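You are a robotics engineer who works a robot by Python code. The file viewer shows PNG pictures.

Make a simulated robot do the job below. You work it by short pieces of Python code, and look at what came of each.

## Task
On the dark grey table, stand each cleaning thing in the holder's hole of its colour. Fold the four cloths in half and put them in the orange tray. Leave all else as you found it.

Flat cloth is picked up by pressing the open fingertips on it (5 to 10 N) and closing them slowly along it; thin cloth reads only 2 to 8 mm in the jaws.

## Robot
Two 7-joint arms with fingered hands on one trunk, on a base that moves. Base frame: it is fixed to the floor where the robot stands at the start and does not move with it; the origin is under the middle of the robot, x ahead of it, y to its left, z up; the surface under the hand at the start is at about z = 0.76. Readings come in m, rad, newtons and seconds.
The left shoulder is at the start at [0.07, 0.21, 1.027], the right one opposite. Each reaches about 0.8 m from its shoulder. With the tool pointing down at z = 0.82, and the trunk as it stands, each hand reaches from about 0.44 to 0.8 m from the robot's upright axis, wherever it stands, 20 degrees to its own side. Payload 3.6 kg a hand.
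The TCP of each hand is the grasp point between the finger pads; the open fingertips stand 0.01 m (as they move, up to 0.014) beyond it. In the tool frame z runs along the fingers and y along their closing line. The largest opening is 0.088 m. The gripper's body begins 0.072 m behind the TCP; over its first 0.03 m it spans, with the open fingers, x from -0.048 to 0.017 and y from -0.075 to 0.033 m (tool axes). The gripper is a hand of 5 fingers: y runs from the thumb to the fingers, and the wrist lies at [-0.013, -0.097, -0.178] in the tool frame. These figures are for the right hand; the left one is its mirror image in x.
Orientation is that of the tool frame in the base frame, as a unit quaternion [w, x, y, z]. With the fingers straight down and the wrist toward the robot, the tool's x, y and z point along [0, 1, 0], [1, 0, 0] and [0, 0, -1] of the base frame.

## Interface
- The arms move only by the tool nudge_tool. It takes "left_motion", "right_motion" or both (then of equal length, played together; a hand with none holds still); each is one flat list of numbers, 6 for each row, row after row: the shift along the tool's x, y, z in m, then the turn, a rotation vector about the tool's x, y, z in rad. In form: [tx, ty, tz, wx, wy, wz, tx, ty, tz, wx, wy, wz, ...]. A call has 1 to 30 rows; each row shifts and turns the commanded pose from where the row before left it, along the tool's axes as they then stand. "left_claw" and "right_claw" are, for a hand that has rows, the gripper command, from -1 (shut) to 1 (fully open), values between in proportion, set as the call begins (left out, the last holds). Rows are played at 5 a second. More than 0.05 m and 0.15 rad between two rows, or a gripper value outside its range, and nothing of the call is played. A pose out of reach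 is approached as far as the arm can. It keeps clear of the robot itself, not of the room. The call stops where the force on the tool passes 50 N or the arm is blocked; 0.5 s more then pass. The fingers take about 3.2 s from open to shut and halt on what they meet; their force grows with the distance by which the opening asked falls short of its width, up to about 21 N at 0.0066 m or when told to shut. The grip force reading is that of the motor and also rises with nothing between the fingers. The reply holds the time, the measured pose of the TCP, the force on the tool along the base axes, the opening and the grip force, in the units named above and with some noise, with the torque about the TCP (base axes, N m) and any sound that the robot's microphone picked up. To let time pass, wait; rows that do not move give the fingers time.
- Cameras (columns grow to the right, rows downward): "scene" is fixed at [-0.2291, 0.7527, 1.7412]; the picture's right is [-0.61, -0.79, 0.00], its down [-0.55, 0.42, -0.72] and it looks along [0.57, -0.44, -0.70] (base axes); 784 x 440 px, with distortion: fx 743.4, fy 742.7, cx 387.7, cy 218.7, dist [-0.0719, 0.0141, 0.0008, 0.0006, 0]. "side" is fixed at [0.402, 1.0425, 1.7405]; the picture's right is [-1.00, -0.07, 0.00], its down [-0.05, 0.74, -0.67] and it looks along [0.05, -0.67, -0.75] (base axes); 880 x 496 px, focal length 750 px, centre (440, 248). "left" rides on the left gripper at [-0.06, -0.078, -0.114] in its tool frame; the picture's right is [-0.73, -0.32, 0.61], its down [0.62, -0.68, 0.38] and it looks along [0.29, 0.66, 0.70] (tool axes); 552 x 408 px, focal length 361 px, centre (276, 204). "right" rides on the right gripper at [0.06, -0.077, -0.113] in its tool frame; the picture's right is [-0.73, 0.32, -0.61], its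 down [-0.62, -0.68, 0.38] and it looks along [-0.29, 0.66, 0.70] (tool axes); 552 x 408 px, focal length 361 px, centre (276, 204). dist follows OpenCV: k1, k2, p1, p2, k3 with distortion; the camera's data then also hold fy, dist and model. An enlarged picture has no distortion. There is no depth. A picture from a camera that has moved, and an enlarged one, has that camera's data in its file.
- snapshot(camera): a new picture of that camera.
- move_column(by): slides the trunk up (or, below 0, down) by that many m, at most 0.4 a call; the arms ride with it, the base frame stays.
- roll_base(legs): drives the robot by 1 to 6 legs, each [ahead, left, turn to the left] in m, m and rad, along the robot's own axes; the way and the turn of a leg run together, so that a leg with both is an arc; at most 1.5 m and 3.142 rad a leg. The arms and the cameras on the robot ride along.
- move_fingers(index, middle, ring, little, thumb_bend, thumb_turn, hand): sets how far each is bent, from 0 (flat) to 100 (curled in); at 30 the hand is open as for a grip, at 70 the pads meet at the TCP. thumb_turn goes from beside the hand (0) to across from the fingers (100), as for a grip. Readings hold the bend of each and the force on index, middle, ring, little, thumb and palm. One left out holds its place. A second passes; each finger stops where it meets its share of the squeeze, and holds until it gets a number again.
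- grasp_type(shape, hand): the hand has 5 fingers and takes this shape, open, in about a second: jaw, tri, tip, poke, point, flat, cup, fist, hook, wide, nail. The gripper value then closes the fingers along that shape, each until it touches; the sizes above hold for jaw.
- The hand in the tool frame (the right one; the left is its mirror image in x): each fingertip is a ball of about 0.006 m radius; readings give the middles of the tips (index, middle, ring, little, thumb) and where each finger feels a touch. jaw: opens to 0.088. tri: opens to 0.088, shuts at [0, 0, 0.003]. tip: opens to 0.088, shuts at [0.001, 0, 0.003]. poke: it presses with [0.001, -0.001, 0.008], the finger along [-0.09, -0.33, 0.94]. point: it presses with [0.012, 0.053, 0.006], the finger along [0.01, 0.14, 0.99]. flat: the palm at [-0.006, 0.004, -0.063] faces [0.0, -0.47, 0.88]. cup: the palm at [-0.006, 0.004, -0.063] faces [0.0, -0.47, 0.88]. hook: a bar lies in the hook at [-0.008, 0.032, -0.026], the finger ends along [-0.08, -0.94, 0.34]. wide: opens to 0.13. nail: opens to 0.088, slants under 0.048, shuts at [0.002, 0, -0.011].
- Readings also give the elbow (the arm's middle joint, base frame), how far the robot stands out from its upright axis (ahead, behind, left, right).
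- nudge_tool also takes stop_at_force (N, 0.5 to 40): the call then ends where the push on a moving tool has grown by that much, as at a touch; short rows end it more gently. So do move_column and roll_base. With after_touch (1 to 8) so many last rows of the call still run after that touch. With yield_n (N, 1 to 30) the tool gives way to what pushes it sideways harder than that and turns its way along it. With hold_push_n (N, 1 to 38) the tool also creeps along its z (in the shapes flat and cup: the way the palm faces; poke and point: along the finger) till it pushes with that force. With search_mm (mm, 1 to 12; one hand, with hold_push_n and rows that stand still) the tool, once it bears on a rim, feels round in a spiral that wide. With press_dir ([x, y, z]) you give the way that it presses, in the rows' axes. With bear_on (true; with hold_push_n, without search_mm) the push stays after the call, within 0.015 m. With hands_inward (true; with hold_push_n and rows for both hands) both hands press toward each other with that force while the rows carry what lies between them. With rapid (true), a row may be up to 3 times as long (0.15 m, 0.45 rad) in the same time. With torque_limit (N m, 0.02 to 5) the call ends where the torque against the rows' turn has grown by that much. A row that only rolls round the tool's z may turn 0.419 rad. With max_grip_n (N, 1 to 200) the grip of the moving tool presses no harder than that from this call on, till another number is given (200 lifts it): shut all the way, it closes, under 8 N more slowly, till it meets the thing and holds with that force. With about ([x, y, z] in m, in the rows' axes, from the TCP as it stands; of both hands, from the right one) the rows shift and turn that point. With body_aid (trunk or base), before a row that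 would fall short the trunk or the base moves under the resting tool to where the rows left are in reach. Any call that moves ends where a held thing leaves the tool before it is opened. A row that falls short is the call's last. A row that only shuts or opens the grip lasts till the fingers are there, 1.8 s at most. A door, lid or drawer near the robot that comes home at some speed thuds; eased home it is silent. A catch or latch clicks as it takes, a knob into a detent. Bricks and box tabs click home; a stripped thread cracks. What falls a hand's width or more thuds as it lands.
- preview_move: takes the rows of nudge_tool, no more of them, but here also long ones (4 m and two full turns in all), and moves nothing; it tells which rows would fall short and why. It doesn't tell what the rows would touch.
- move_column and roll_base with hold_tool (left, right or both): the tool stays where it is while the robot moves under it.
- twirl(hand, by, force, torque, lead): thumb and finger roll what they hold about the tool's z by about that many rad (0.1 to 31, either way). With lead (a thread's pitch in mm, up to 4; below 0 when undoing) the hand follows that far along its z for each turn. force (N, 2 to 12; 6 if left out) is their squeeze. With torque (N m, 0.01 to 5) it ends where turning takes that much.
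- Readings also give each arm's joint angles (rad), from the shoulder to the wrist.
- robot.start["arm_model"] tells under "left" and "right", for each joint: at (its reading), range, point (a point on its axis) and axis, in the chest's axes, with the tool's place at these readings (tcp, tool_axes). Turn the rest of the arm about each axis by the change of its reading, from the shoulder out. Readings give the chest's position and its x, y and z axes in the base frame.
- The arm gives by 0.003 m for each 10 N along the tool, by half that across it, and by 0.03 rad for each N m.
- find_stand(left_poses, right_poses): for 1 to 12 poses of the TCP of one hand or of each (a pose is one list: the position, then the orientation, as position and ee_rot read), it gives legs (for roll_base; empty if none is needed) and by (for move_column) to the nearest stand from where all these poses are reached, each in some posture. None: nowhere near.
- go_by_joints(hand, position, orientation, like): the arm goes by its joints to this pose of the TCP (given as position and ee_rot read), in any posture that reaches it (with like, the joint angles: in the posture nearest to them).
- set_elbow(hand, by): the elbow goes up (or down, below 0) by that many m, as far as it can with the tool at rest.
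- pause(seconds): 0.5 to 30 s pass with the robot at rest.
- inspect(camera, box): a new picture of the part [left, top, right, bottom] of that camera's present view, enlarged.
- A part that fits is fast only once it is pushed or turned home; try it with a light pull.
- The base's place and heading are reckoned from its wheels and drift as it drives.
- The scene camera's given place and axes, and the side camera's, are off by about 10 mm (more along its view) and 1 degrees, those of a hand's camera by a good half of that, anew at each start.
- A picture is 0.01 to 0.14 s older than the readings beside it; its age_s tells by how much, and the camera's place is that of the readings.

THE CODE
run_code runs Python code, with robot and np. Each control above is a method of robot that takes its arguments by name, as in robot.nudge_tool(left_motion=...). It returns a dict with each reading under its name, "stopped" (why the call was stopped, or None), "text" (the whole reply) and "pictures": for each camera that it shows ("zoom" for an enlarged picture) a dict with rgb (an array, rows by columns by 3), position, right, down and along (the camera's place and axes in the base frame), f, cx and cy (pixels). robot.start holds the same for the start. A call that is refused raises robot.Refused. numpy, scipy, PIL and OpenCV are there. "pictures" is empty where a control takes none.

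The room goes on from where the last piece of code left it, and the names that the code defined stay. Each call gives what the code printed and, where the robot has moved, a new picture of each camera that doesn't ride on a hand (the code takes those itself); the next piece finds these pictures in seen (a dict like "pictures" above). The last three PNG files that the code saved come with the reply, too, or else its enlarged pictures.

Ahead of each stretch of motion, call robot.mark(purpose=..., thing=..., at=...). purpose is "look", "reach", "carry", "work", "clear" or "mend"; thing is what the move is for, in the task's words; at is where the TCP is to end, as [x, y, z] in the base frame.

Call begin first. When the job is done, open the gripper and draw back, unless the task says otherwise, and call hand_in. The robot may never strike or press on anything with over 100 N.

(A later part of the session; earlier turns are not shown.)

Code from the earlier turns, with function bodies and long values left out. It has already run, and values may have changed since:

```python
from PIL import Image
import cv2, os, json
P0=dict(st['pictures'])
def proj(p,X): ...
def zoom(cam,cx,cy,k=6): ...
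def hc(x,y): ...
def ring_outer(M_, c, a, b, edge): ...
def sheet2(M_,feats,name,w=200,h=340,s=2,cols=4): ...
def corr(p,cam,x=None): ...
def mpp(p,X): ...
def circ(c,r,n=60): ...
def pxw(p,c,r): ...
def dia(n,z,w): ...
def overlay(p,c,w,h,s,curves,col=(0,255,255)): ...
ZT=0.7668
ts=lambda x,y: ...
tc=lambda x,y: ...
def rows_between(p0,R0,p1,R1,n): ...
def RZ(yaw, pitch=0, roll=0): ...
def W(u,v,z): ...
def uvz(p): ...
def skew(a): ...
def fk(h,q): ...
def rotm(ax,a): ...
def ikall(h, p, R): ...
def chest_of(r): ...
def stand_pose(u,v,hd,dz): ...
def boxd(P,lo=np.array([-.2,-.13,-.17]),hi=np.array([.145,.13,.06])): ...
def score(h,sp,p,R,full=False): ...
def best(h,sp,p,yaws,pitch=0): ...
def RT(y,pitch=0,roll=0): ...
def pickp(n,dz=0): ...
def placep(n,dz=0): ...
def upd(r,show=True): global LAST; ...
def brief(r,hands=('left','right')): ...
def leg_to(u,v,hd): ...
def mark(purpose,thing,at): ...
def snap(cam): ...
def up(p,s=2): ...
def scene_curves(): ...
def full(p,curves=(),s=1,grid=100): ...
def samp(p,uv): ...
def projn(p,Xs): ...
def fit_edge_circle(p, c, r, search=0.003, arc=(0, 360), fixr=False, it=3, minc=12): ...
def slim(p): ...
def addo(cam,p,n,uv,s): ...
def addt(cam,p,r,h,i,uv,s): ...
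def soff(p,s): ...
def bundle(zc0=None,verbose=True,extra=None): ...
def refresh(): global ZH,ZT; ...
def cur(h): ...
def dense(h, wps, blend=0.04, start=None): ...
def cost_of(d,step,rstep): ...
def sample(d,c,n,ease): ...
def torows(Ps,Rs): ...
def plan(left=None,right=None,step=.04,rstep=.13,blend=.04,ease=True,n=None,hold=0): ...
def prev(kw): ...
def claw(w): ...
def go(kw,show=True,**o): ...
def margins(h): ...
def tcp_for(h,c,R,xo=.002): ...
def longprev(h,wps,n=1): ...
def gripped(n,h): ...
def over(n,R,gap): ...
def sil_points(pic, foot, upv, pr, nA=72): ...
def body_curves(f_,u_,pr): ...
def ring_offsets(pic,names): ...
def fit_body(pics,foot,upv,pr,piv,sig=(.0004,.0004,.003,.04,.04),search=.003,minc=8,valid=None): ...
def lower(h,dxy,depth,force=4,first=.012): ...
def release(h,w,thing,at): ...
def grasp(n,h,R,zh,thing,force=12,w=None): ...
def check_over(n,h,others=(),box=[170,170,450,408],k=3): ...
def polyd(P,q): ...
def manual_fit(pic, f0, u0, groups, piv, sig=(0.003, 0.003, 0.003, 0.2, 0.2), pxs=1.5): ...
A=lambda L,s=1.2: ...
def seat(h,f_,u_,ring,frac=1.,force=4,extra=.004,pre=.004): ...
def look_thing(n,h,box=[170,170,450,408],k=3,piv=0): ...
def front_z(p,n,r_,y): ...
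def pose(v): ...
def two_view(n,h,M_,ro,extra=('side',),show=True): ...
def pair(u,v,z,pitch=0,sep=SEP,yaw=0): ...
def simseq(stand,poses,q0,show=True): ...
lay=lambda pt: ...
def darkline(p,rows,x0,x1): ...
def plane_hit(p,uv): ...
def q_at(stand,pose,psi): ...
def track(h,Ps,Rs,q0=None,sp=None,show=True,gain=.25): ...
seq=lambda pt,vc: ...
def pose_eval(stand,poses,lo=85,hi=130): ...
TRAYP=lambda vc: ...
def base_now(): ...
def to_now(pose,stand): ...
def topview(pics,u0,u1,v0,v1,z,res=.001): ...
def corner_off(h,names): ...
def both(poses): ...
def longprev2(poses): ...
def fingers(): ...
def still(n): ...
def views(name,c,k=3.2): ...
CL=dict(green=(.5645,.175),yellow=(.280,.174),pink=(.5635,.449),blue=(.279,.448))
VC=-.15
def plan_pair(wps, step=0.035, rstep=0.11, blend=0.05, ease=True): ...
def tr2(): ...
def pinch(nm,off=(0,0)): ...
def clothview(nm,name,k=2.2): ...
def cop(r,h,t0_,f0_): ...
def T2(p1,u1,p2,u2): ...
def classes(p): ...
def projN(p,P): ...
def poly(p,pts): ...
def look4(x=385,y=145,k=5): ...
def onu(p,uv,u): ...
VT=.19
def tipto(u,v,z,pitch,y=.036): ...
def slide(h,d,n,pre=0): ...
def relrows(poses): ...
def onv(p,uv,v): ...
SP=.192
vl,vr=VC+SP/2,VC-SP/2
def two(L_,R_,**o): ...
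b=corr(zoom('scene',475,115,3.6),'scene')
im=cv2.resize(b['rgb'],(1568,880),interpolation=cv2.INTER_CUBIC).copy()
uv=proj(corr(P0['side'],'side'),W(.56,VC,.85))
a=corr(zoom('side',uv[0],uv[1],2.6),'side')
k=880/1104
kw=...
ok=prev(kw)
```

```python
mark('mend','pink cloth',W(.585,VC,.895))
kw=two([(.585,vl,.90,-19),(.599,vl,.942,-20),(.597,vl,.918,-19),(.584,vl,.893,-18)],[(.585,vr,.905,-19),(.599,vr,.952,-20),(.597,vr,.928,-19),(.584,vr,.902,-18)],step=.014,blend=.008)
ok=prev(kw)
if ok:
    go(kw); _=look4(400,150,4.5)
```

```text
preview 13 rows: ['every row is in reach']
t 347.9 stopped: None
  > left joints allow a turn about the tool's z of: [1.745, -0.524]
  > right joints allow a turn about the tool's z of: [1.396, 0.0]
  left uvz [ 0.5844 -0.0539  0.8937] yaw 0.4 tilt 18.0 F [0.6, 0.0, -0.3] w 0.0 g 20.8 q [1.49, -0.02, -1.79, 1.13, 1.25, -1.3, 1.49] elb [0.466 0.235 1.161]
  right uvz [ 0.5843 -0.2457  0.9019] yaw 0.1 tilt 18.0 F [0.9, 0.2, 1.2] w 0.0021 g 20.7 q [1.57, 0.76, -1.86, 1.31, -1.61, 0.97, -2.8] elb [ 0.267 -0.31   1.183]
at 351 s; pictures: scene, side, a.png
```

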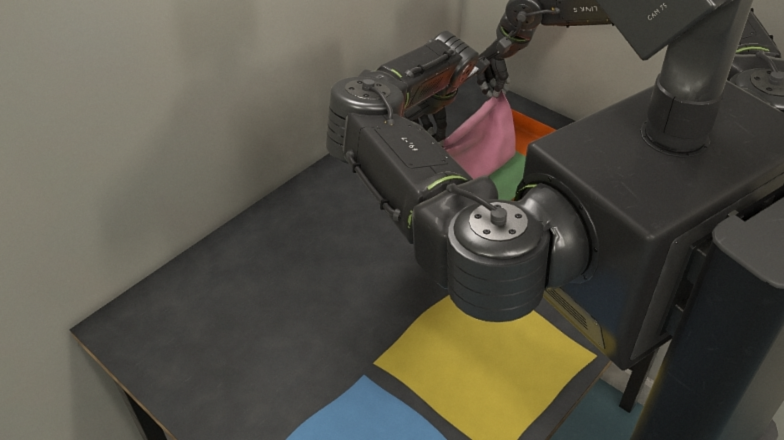

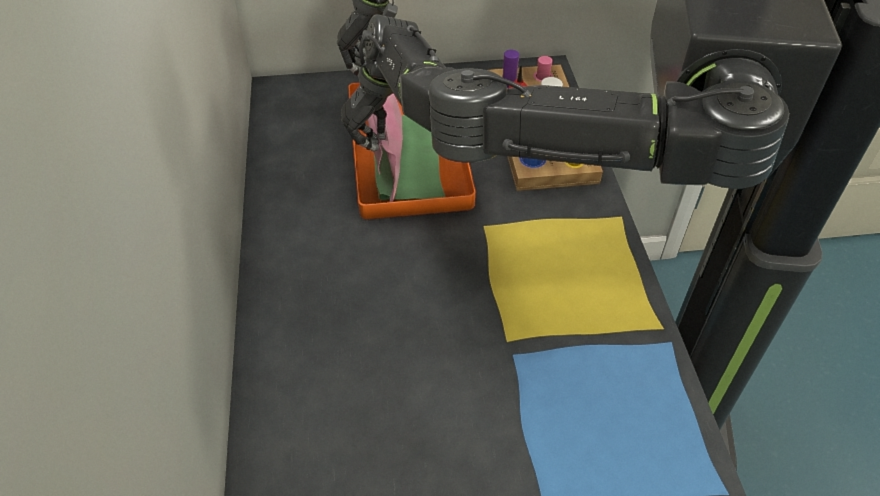

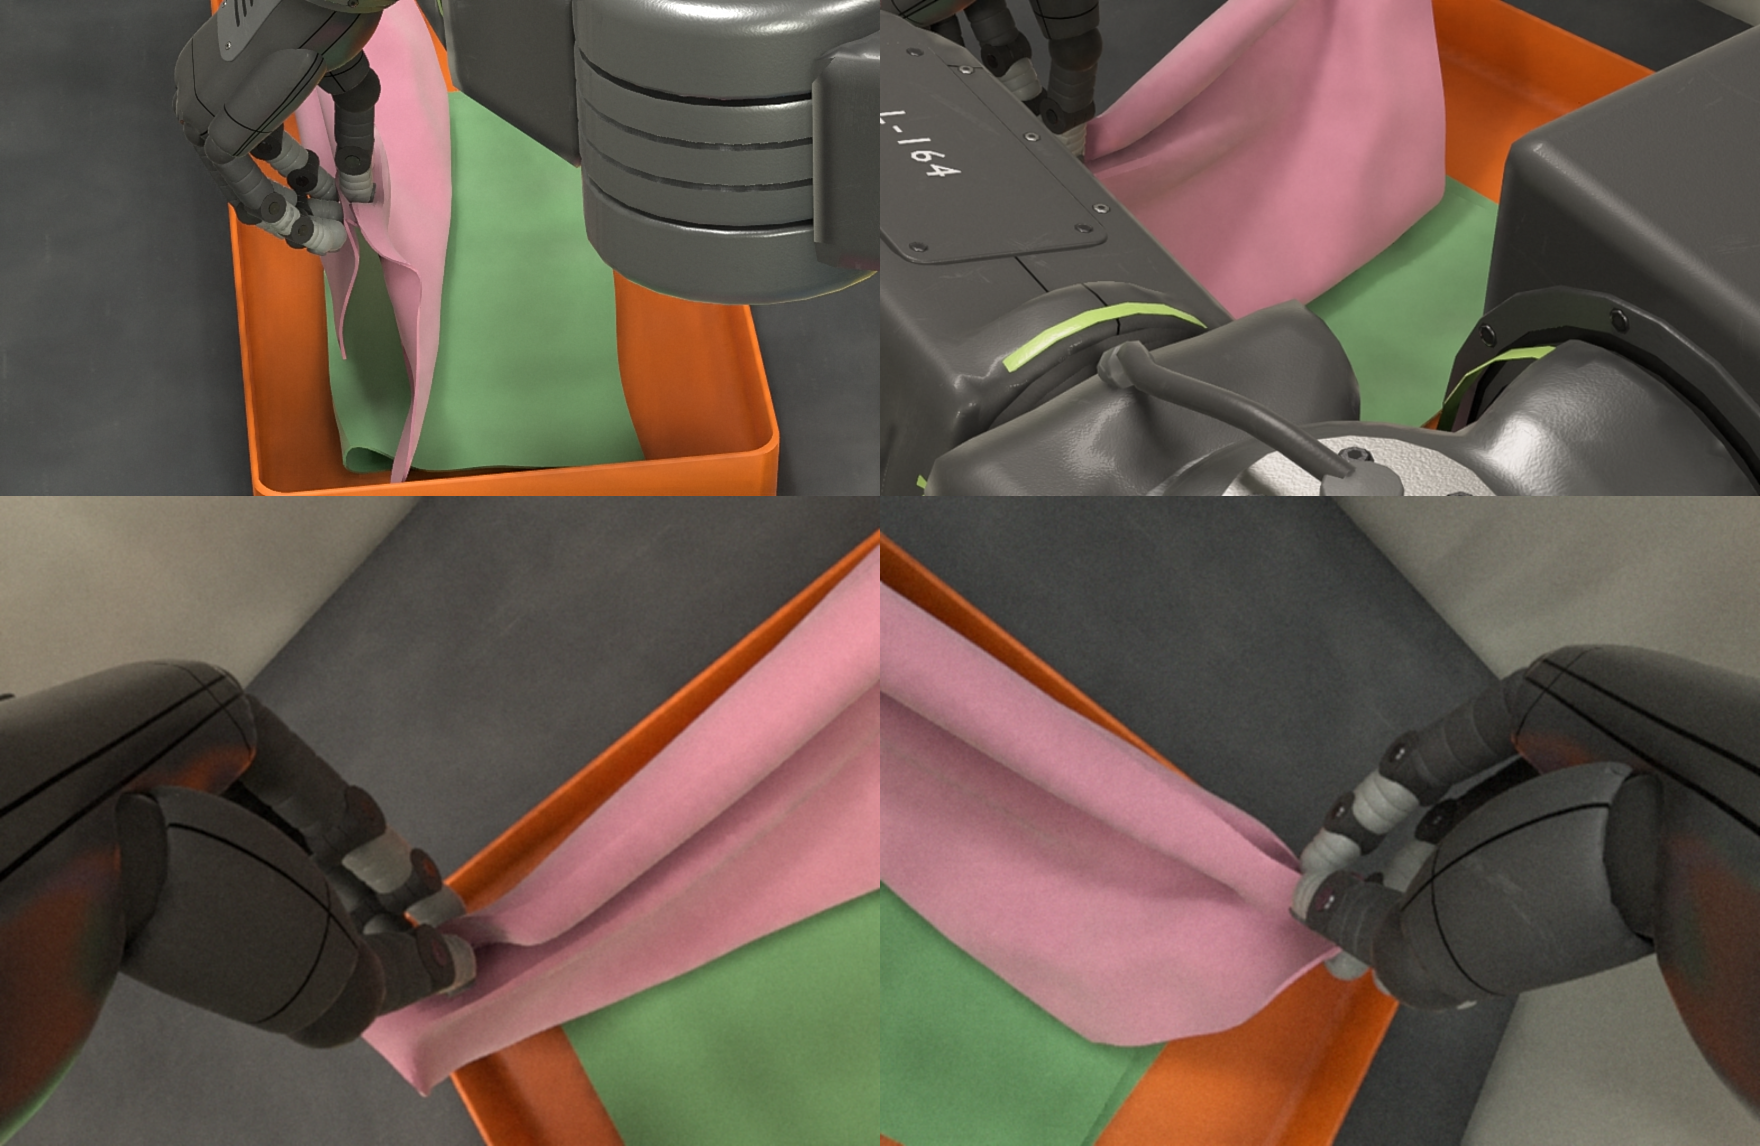

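```python
mark('carry','pink cloth',W(.52,VC,.79))
kw=two([(.560,vl,.871,-17),(.552,vl,.857,-17),(.570,vl,.844,-17)],[(.560,vr,.877,-17),(.552,vr,.860,-17),(.570,vr,.842,-17)],step=.012,blend=.01)
ok=prev(kw)
if ok:
    go(kw); _=look4(400,155,4.5)
```

```text
preview 8 rows: ['every row is in reach']
t 354.1 stopped: None
  > left joints allow a turn about the tool's z of: [1.745, -0.524]
  > right joints allow a turn about the tool's z of: [1.571, 0.0]
  left uvz [ 0.5693 -0.0539  0.8432] yaw -0.1 tilt 17.0 F [0.9, -0.3, -0.1] w 0.0 g 21.3 q [1.39, -0.04, -1.82, 1.13, 1.13, -1.25, 1.55] elb [0.46  0.233 1.13 ]
  right uvz [ 0.5697 -0.2466  0.842 ] yaw -0.1 tilt 16.8 F [0.2, 0.7, 0.3] w 0.0021 g 21.1 q [1.46, 0.77, -1.9, 1.32, -1.7, 0.83, -2.74] elb [ 0.261 -0.311  1.157]
at 357 s; pictures: scene, side, a.png
```

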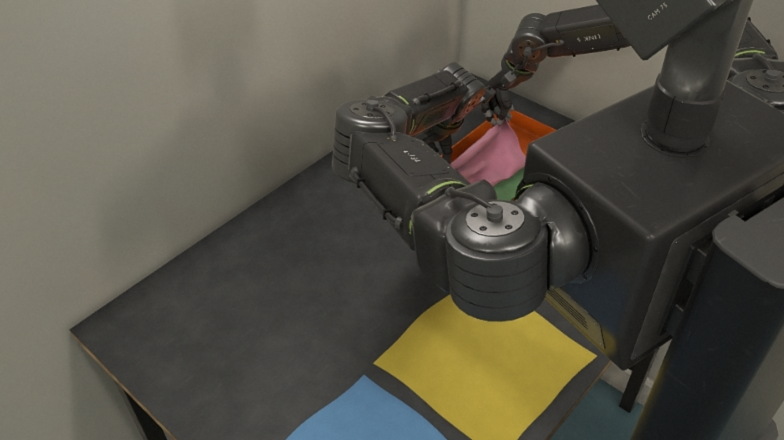

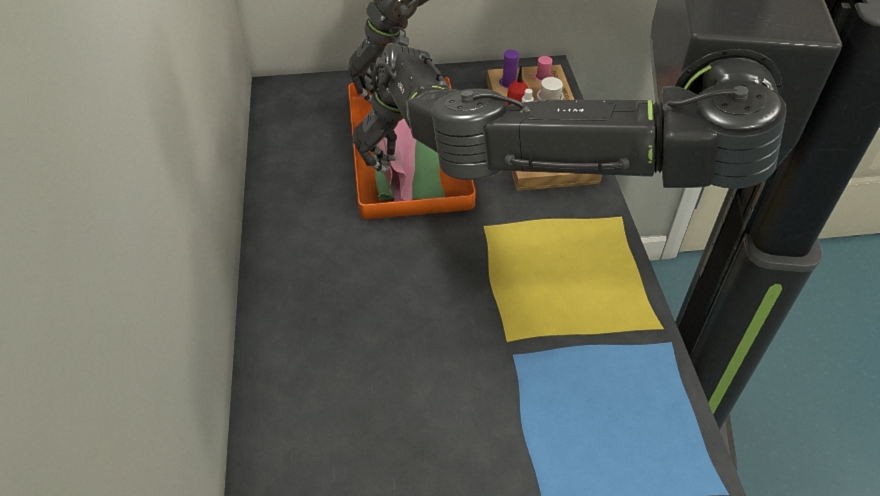

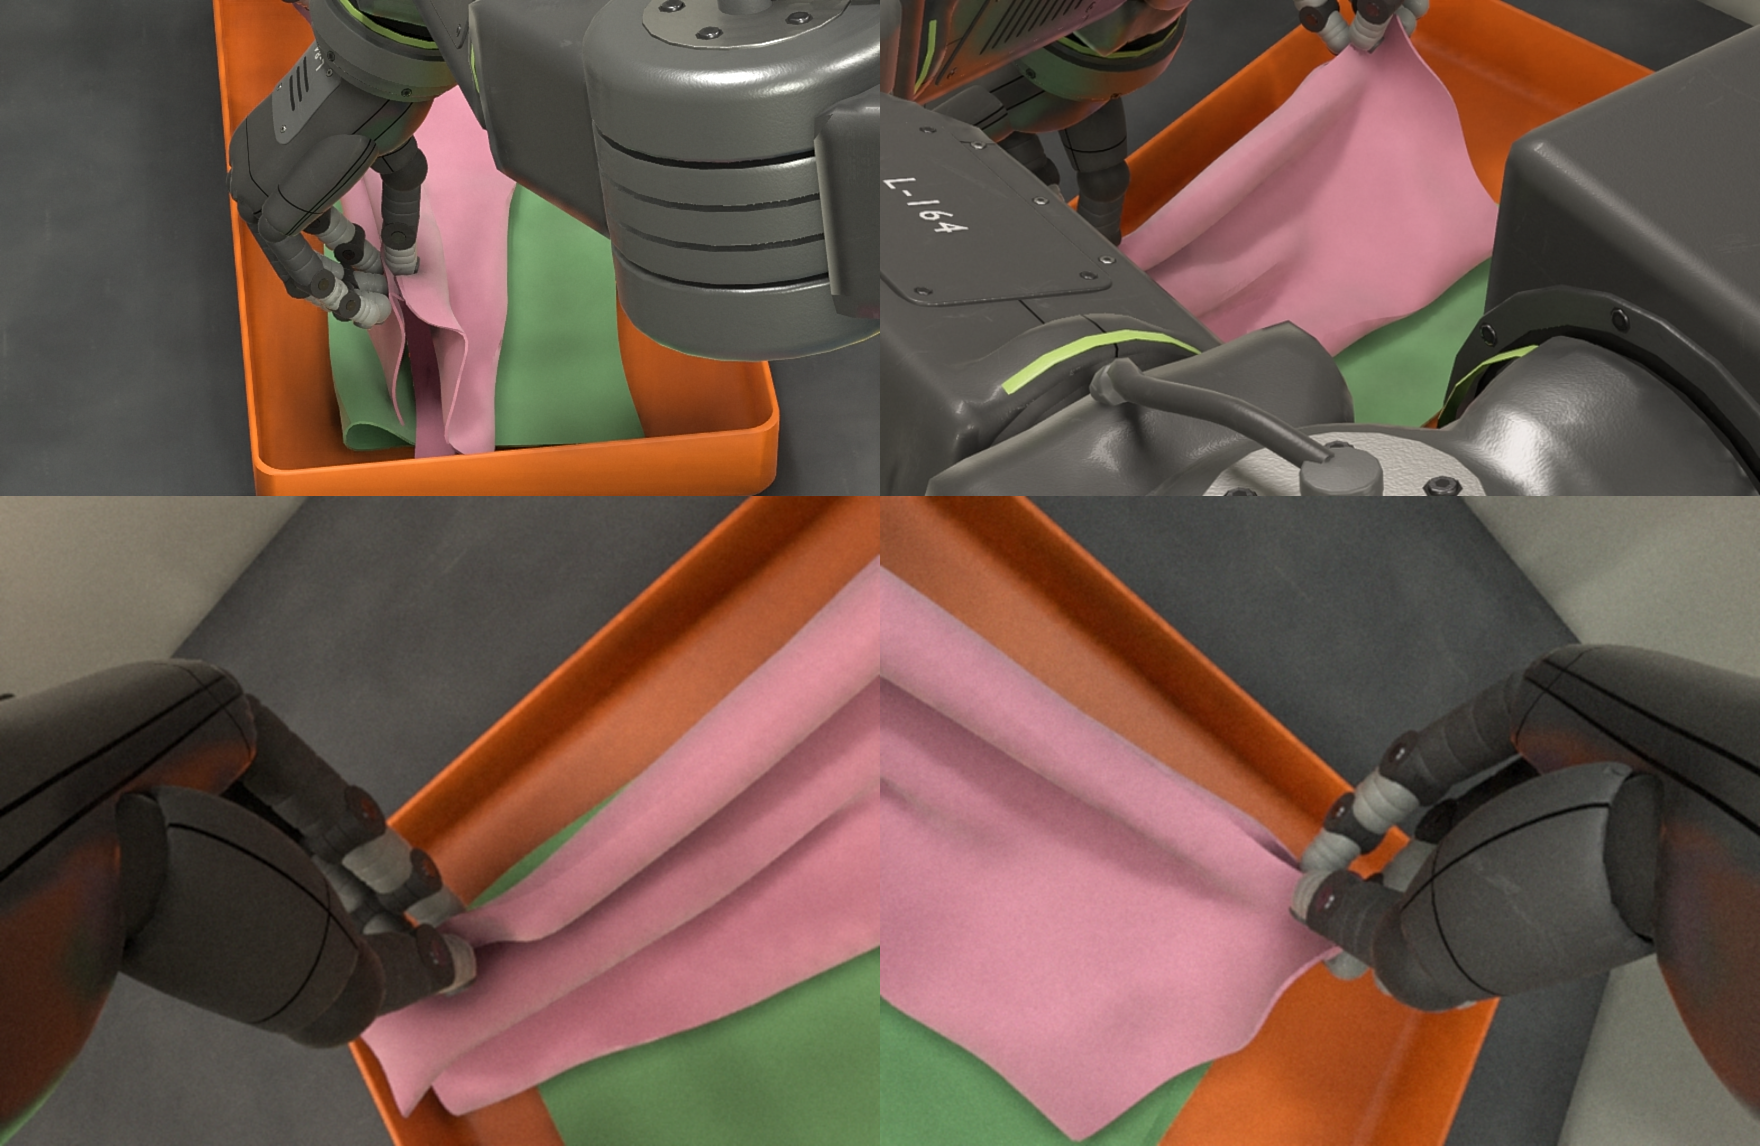

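```python
kw=two([(.575,vl,.835,-17),(.556,vl,.825,-17),(.530,vl,.817,-17),(.510,vl,.804,-17),(.502,vl,.791,-17)],[(.576,vr,.824,-17),(.563,vr,.812,-17),(.541,vr,.804,-17),(.521,vr,.791,-17)],step=.010,blend=.008)
ok=prev(kw)
if ok:
    go(kw); a,b=look4(405,155,4.2)
    Rr=corr(up(snap('right')),'right'); L=corr(up(snap('left')),'left')
    tv=topview([L,Rr,a,b],.39,.64,-.37,.03,ZT+.011,.00045); Image.fromarray(np.vstack([np.hstack(tv[:2]),np.hstack(tv[2:])])).save('top.png')
```

```text
preview 11 rows: ['every row is in reach']
t 362.9 stopped: None
  > left joints allow a turn about the tool's z of: [2.094, -0.698]
  > right joints allow a turn about the tool's z of: [1.745, -0.175]
  left uvz [ 0.5025 -0.0538  0.7911] yaw -0.1 tilt 17.0 F [1.1, -1.4, -0.5] w 0.0 g 21.1 q [1.23, -0.03, -1.8, 1.28, 0.93, -1.31, 1.73] elb [0.448 0.238 1.084]
  right uvz [ 0.5213 -0.2457  0.7914] yaw -0.0 tilt 16.8 F [0.0, 1.9, 1.4] w 0.0021 g 20.7 q [1.38, 0.86, -1.94, 1.46, -1.86, 0.73, -2.61] elb [ 0.235 -0.326  1.14 ]
at 363 s; pictures: scene, side, a.png, top.png
```

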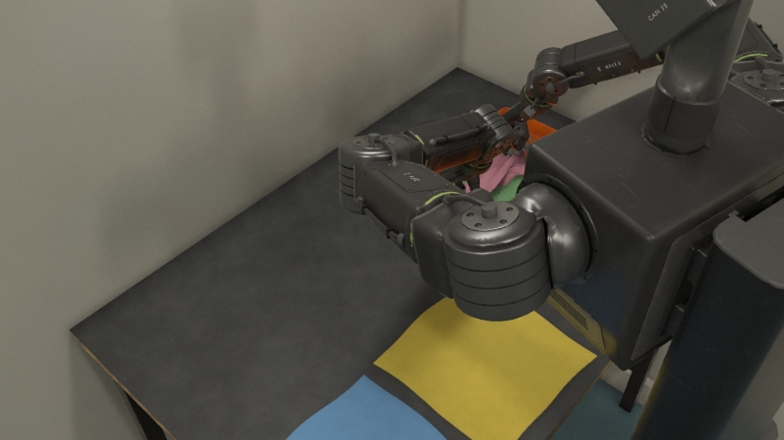

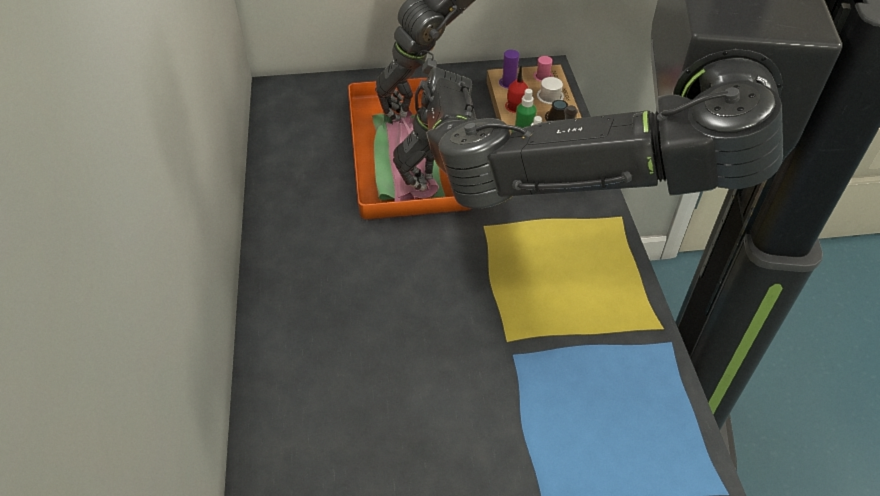

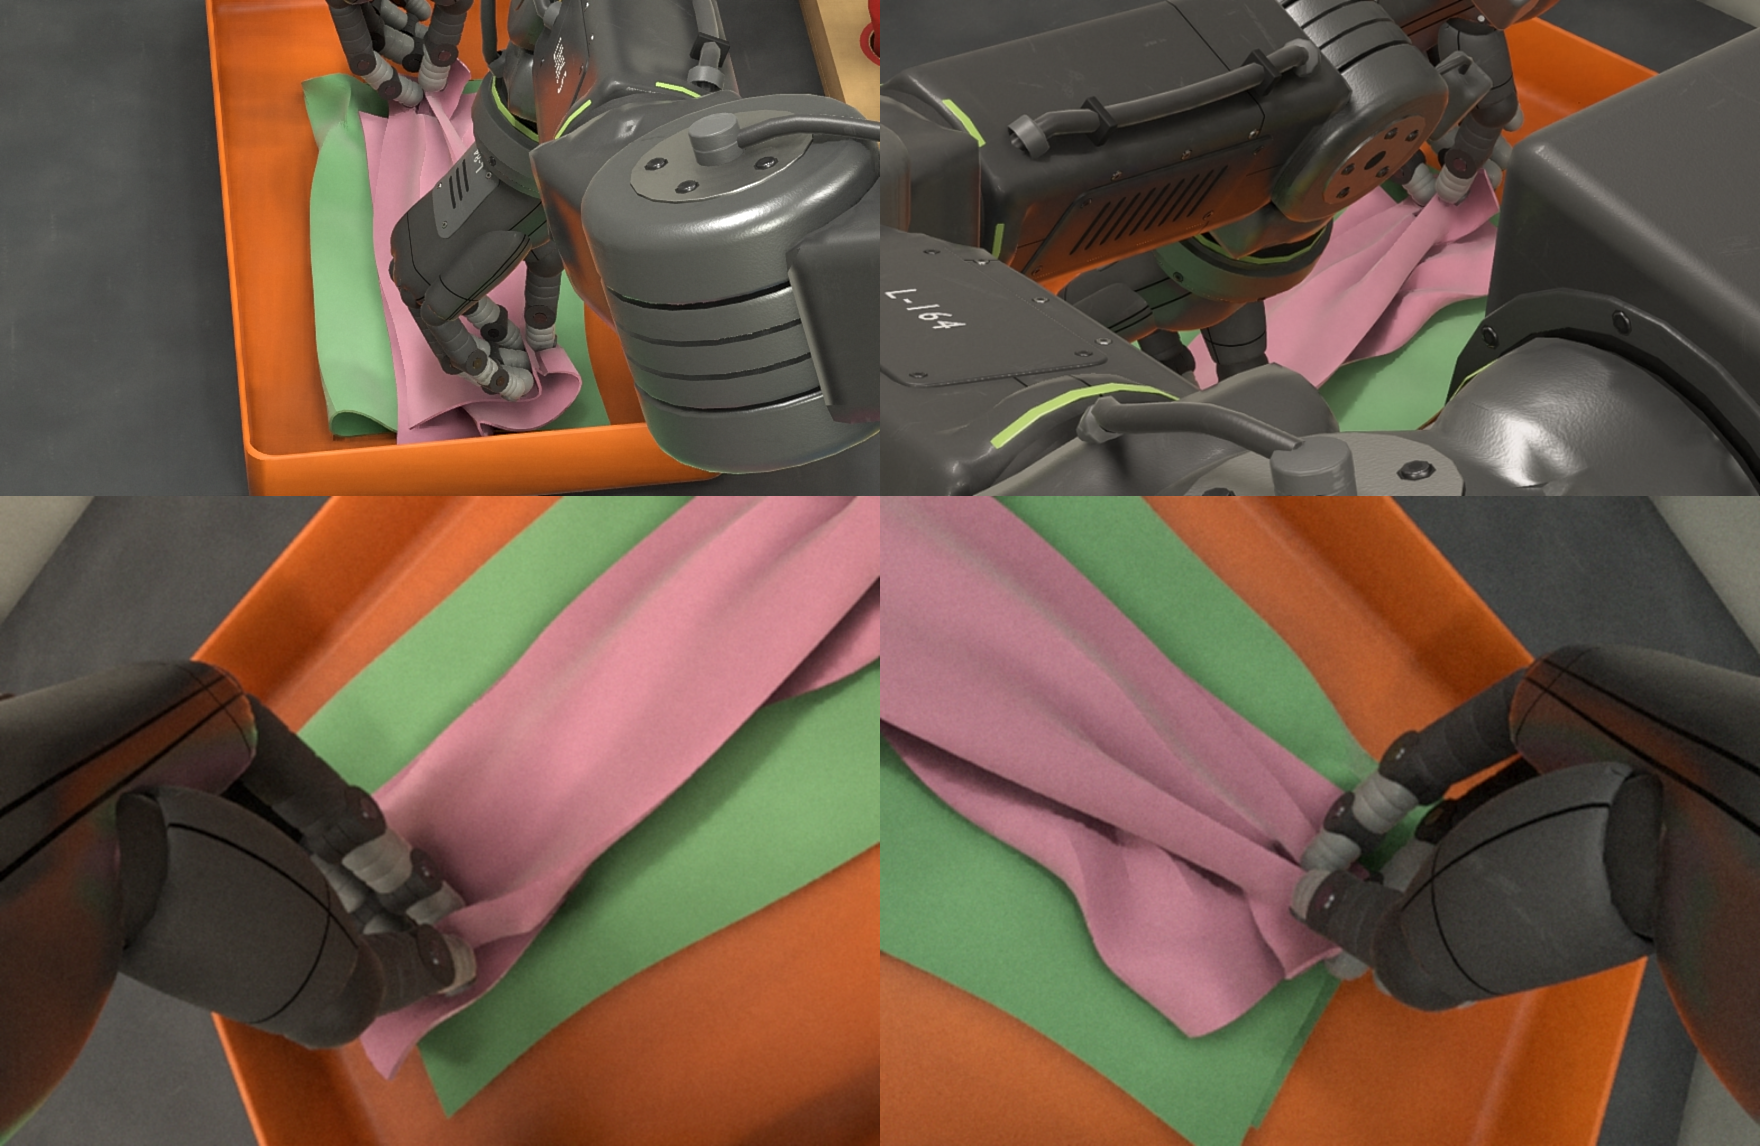

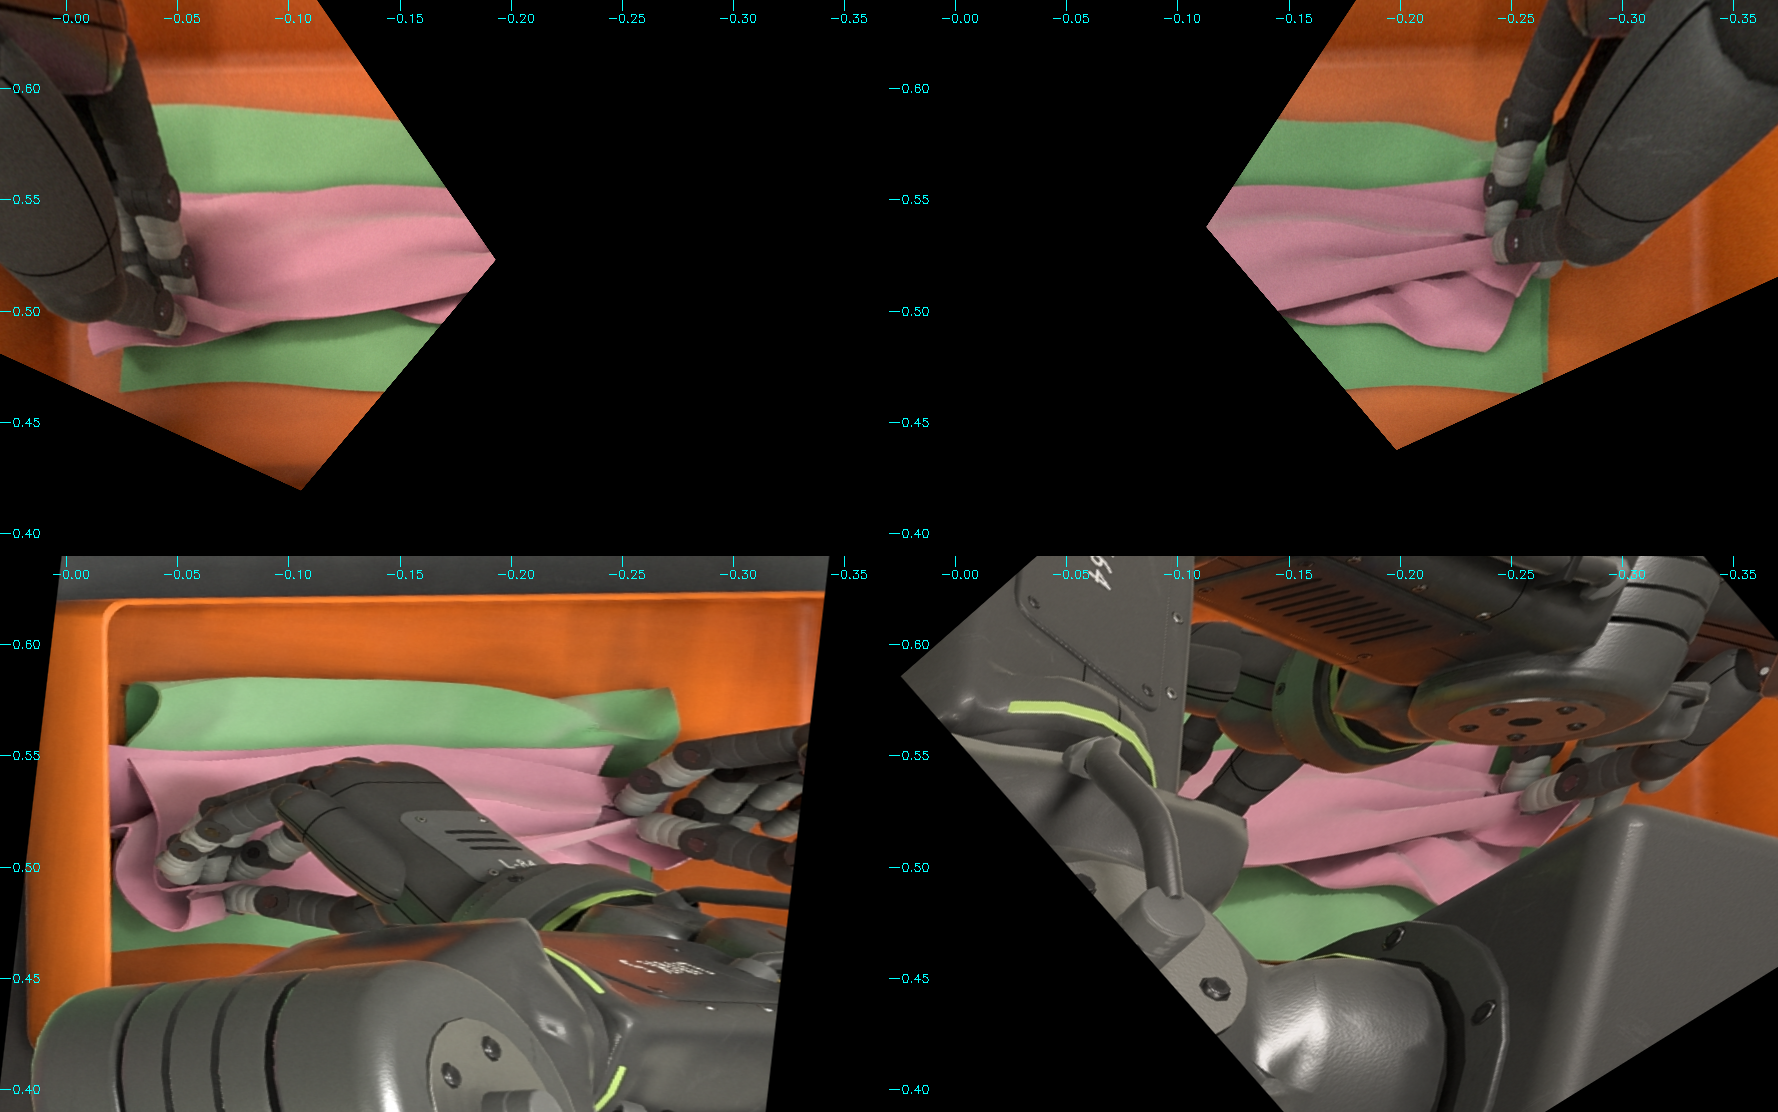

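```python
mark('mend','pink cloth',W(.475,VT,.792))
def both(w,dz=0.,**o): return two([(u,v+SP/2,z,p) for u,v,z,p in w],[(u,v-SP/2,z+dz,p) for u,v,z,p in w],**o)
kw=both([(.525,VC,.84,-17),(.55,VC,.93,-19),(.56,VC+.03,.99,-21),(.61,.08,.99,-13),(.665,VT,.955,-3)],step=.03,blend=.04)
ok=prev(kw); tr2()
if ok: go(kw); views('b.png',W(.64,VT,.85),2.8)
```

```text
preview 20 rows: ['every row is in reach']
left q [ 1.76  1.   -1.98  1.86  1.   -1.07  1.31] err 0.0000 margin 0.08 elbow min [0.42 0.23 1.09] max [0.48 0.53 1.27]
right q [ 1.66  0.03 -1.9   1.22 -1.93  0.99 -1.99] err 0.0000 margin 0.21 elbow min [ 0.23 -0.34  1.14] max [ 0.38 -0.12  1.24]
t 368.4 stopped: None
  > left joints allow a turn about the tool's z of: [2.094, -1.396]
  > right joints allow a turn about the tool's z of: [0.873, -0.524]
  left uvz [0.6648 0.2864 0.9548] yaw -0.1 tilt 3.1 F [0.5, -0.1, 0.2] w 0.0 g 20.9 q [1.88, 0.96, -2.14, 1.88, 1.03, -1.01, 1.37] elb [0.42  0.528 1.237]
  right uvz [0.6657 0.0932 0.954 ] yaw -0.1 tilt 3.3 F [0.3, 1.8, 1.1] w 0.0021 g 21.2 q [1.63, 0.05, -1.85, 1.24, -1.96, 1.02, -2.0] elb [ 0.38  -0.129  1.204]
at 369 s; pictures: scene, side, b.png
```

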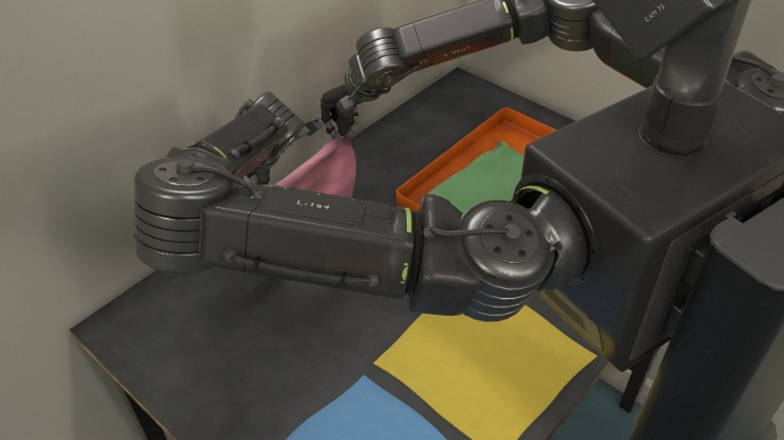

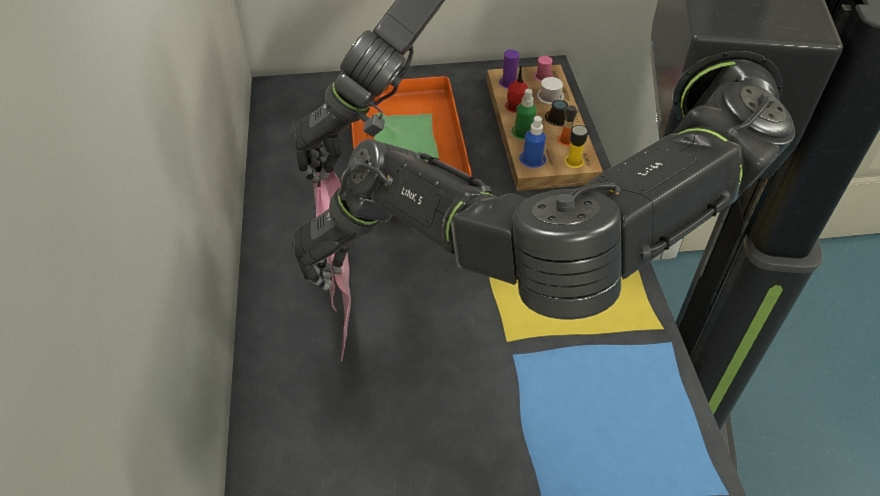

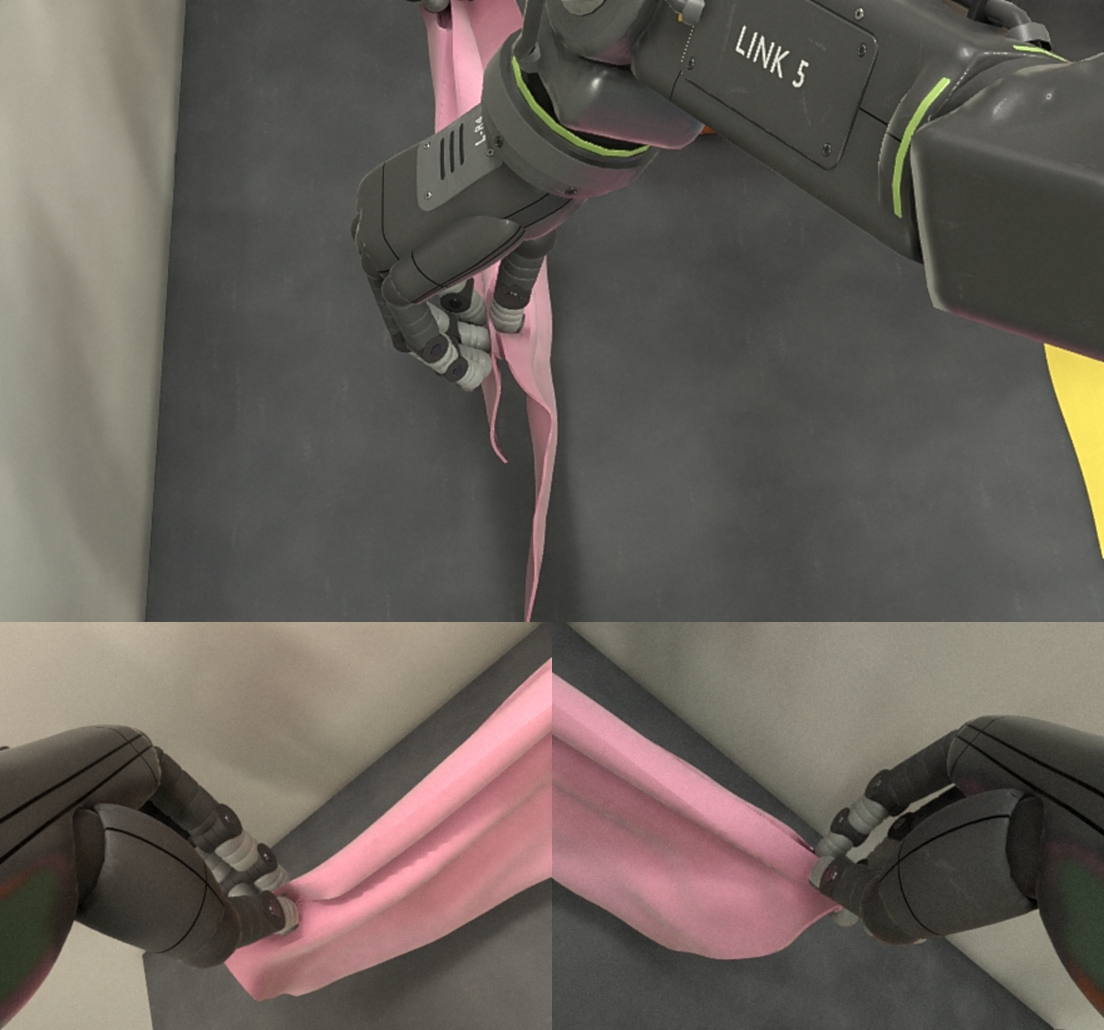

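```python
kw=both([(.655,VT,.920,0),(.60,VT,.876,-2),(.53,VT,.826,-6),(.485,VT,.797,-8),(.465,VT,.790,-8)],step=.02,blend=.02)
if prev(kw):
    go(kw); views('b.png',W(.54,VT,.78),3.0); CL['pink']=(.55,VT); ps=clothview('pink','top.png')
```

```text
preview 15 rows: ['every row is in reach']
t 372.4 stopped: None
  > left joints allow a turn about the tool's z of: [1.047, -1.047]
  > right joints allow a turn about the tool's z of: [1.571, -1.047]
  left uvz [0.4656 0.2843 0.7889] yaw 0.1 tilt 7.7 F [0.4, 0.0, 0.0] w 0.0 g 21.4 q [1.31, 1.04, -2.16, 2.28, 0.32, -1.21, 1.94] elb [0.401 0.547 1.131]
  right uvz [0.4646 0.0925 0.7898] yaw 0.1 tilt 8.2 F [0.8, 0.9, 0.9] w 0.0021 g 21.2 q [1.39, 0.2, -2.1, 1.86, -2.5, 1.15, -1.34] elb [ 0.359 -0.173  1.124]
at 377 s; pictures: scene, side, b.png, top.png
```

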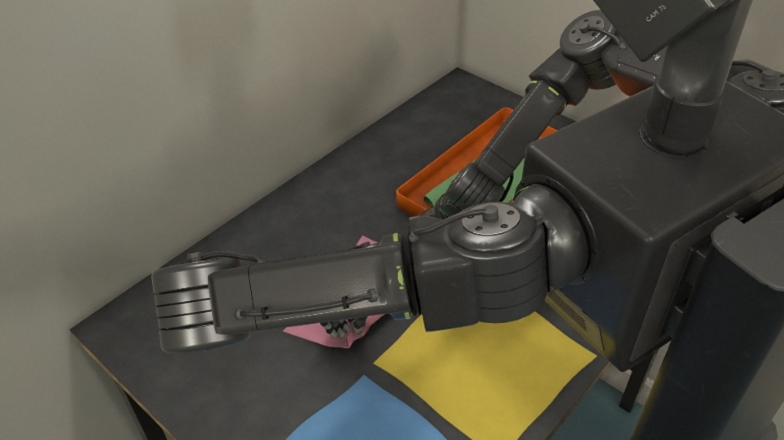

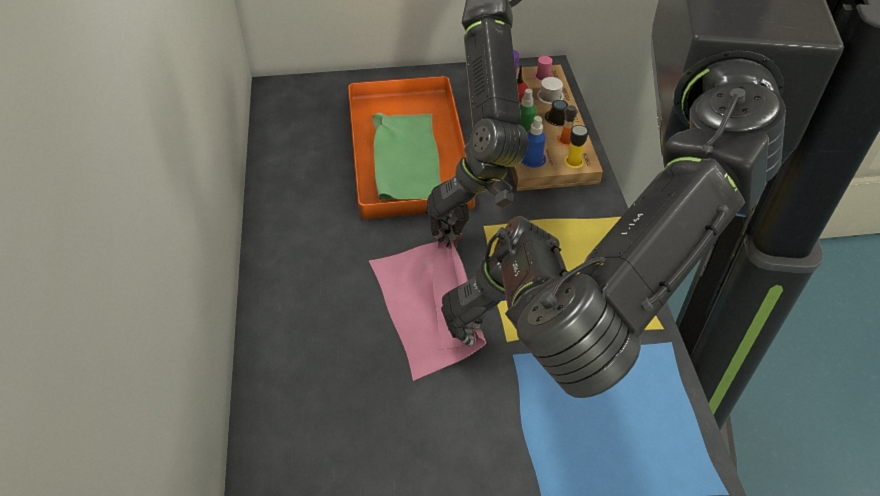

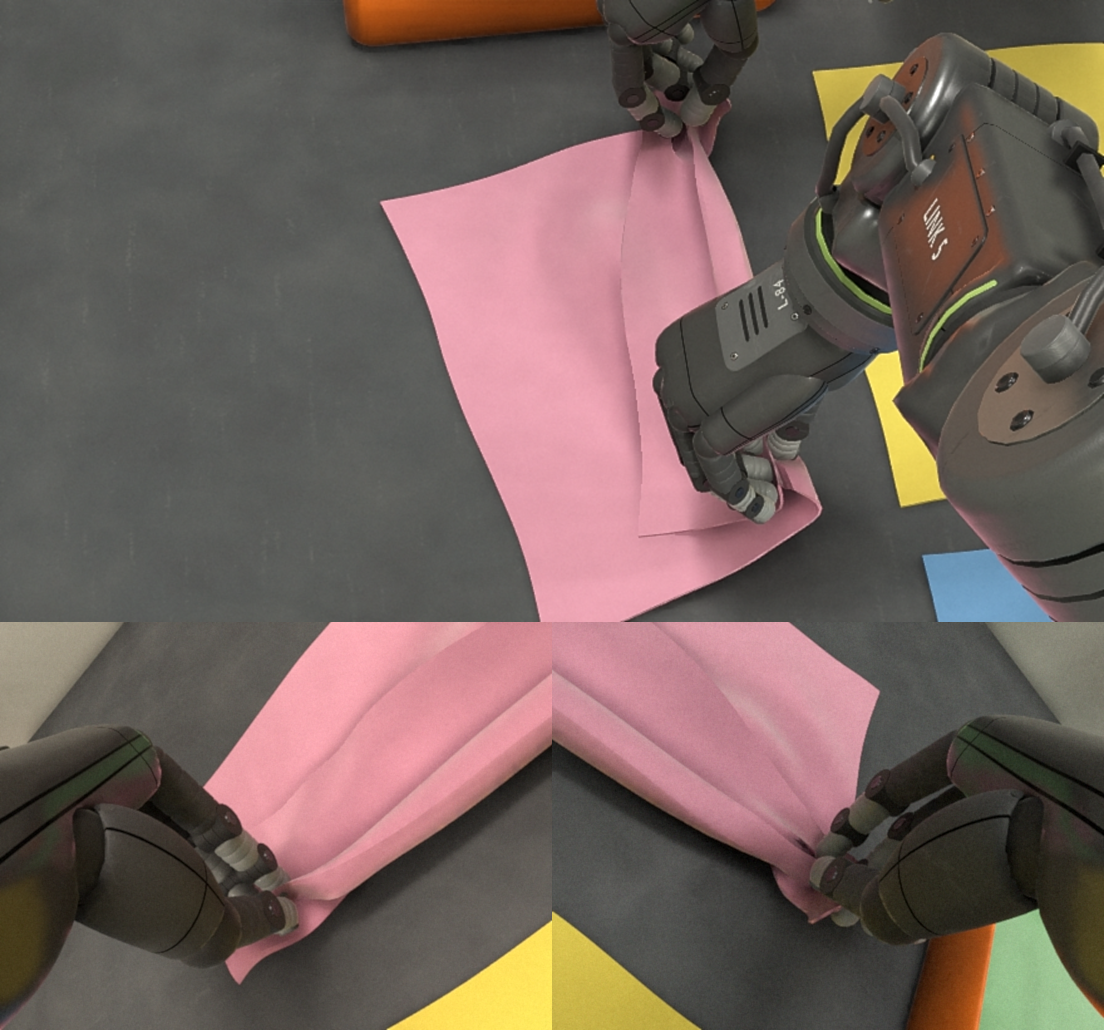

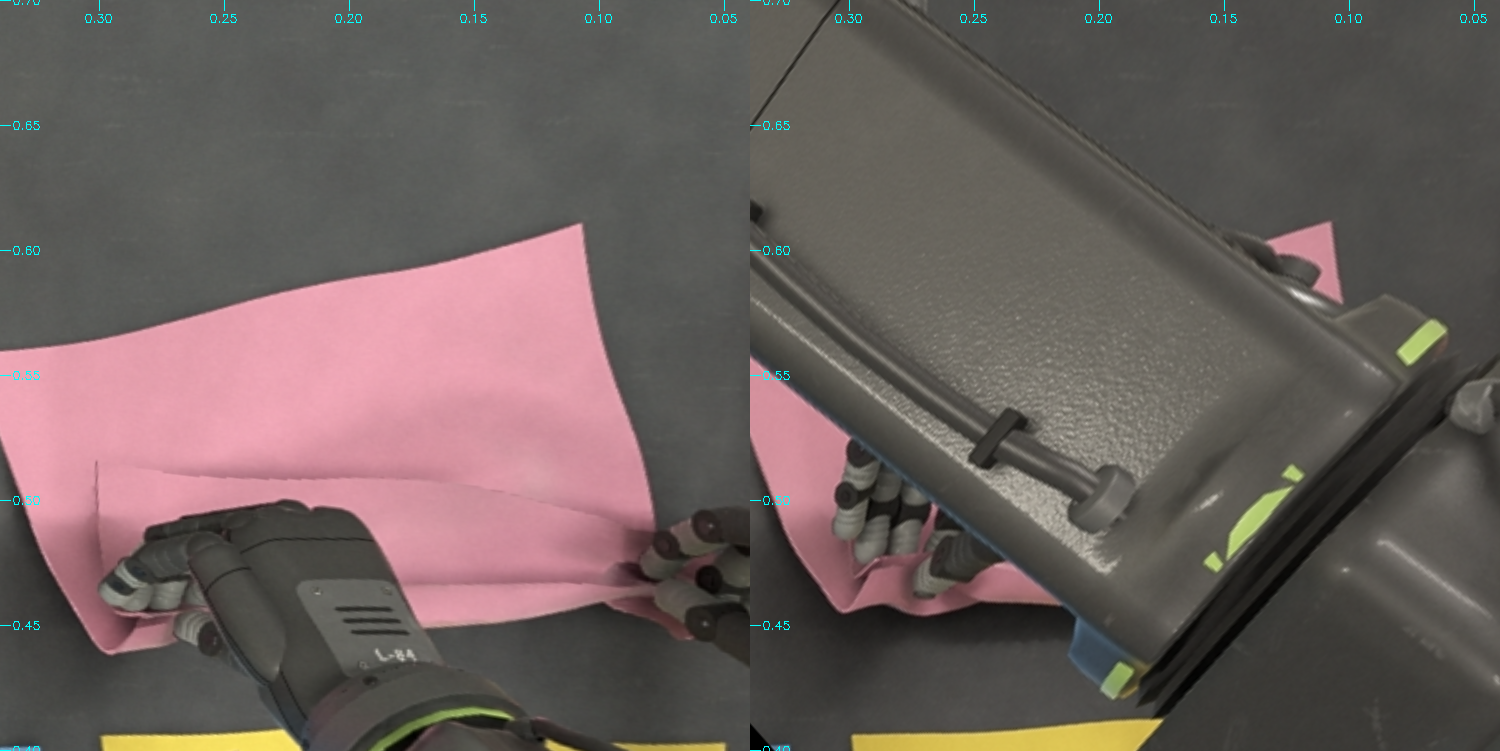

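```python
go(both([(.455,VT,.790,-6)],step=.005),left_claw=claw(.032),right_claw=claw(.032),show=False)
go(still(1),show=False)
kw=both([(.452,VT,.815,-3)],step=.012); go(kw); fingers(); views('b.png',W(.52,VT+.02,.78),3.0)
```

```text
t 382.2 stopped: None
  > left joints allow a turn about the tool's z of: [1.047, 0.0]
  > right joints allow a turn about the tool's z of: [1.92, -1.396]
  left uvz [0.4521 0.286  0.8156] yaw -0.3 tilt 2.6 F [0.4, 0.3, 0.2] w 0.0312 g 0.1 q [1.33, 1.07, -2.19, 2.41, 0.21, -1.34, 1.98] elb [0.395 0.555 1.135]
  right uvz [0.452  0.0933 0.8152] yaw 0.0 tilt 2.9 F [0.4, 0.1, 0.1] w 0.0328 g 0.1 q [1.42, 0.22, -2.1, 2.0, -2.6, 1.26, -1.25] elb [ 0.359 -0.179  1.132]
  left tips [[-0.005, 0.0228, 0.003], [0.0095, 0.0214, 0.003], [0.0235, 0.0217, 0.0004], [0.0, -0.0227, 0.0034]] f [0.0, 0.1, 0.0, 0.0, 0.1, 0.0]
  right tips [[0.005, 0.0227, 0.0034], [-0.0094, 0.0215, 0.0025], [-0.0231, 0.0221, 0.0004], [-0.0002, -0.0221, 0.0022]] f [0.1, 0.0, 0.1, 0.0, 0.0, 0.0]
at 382 s; pictures: scene, side, b.png
```

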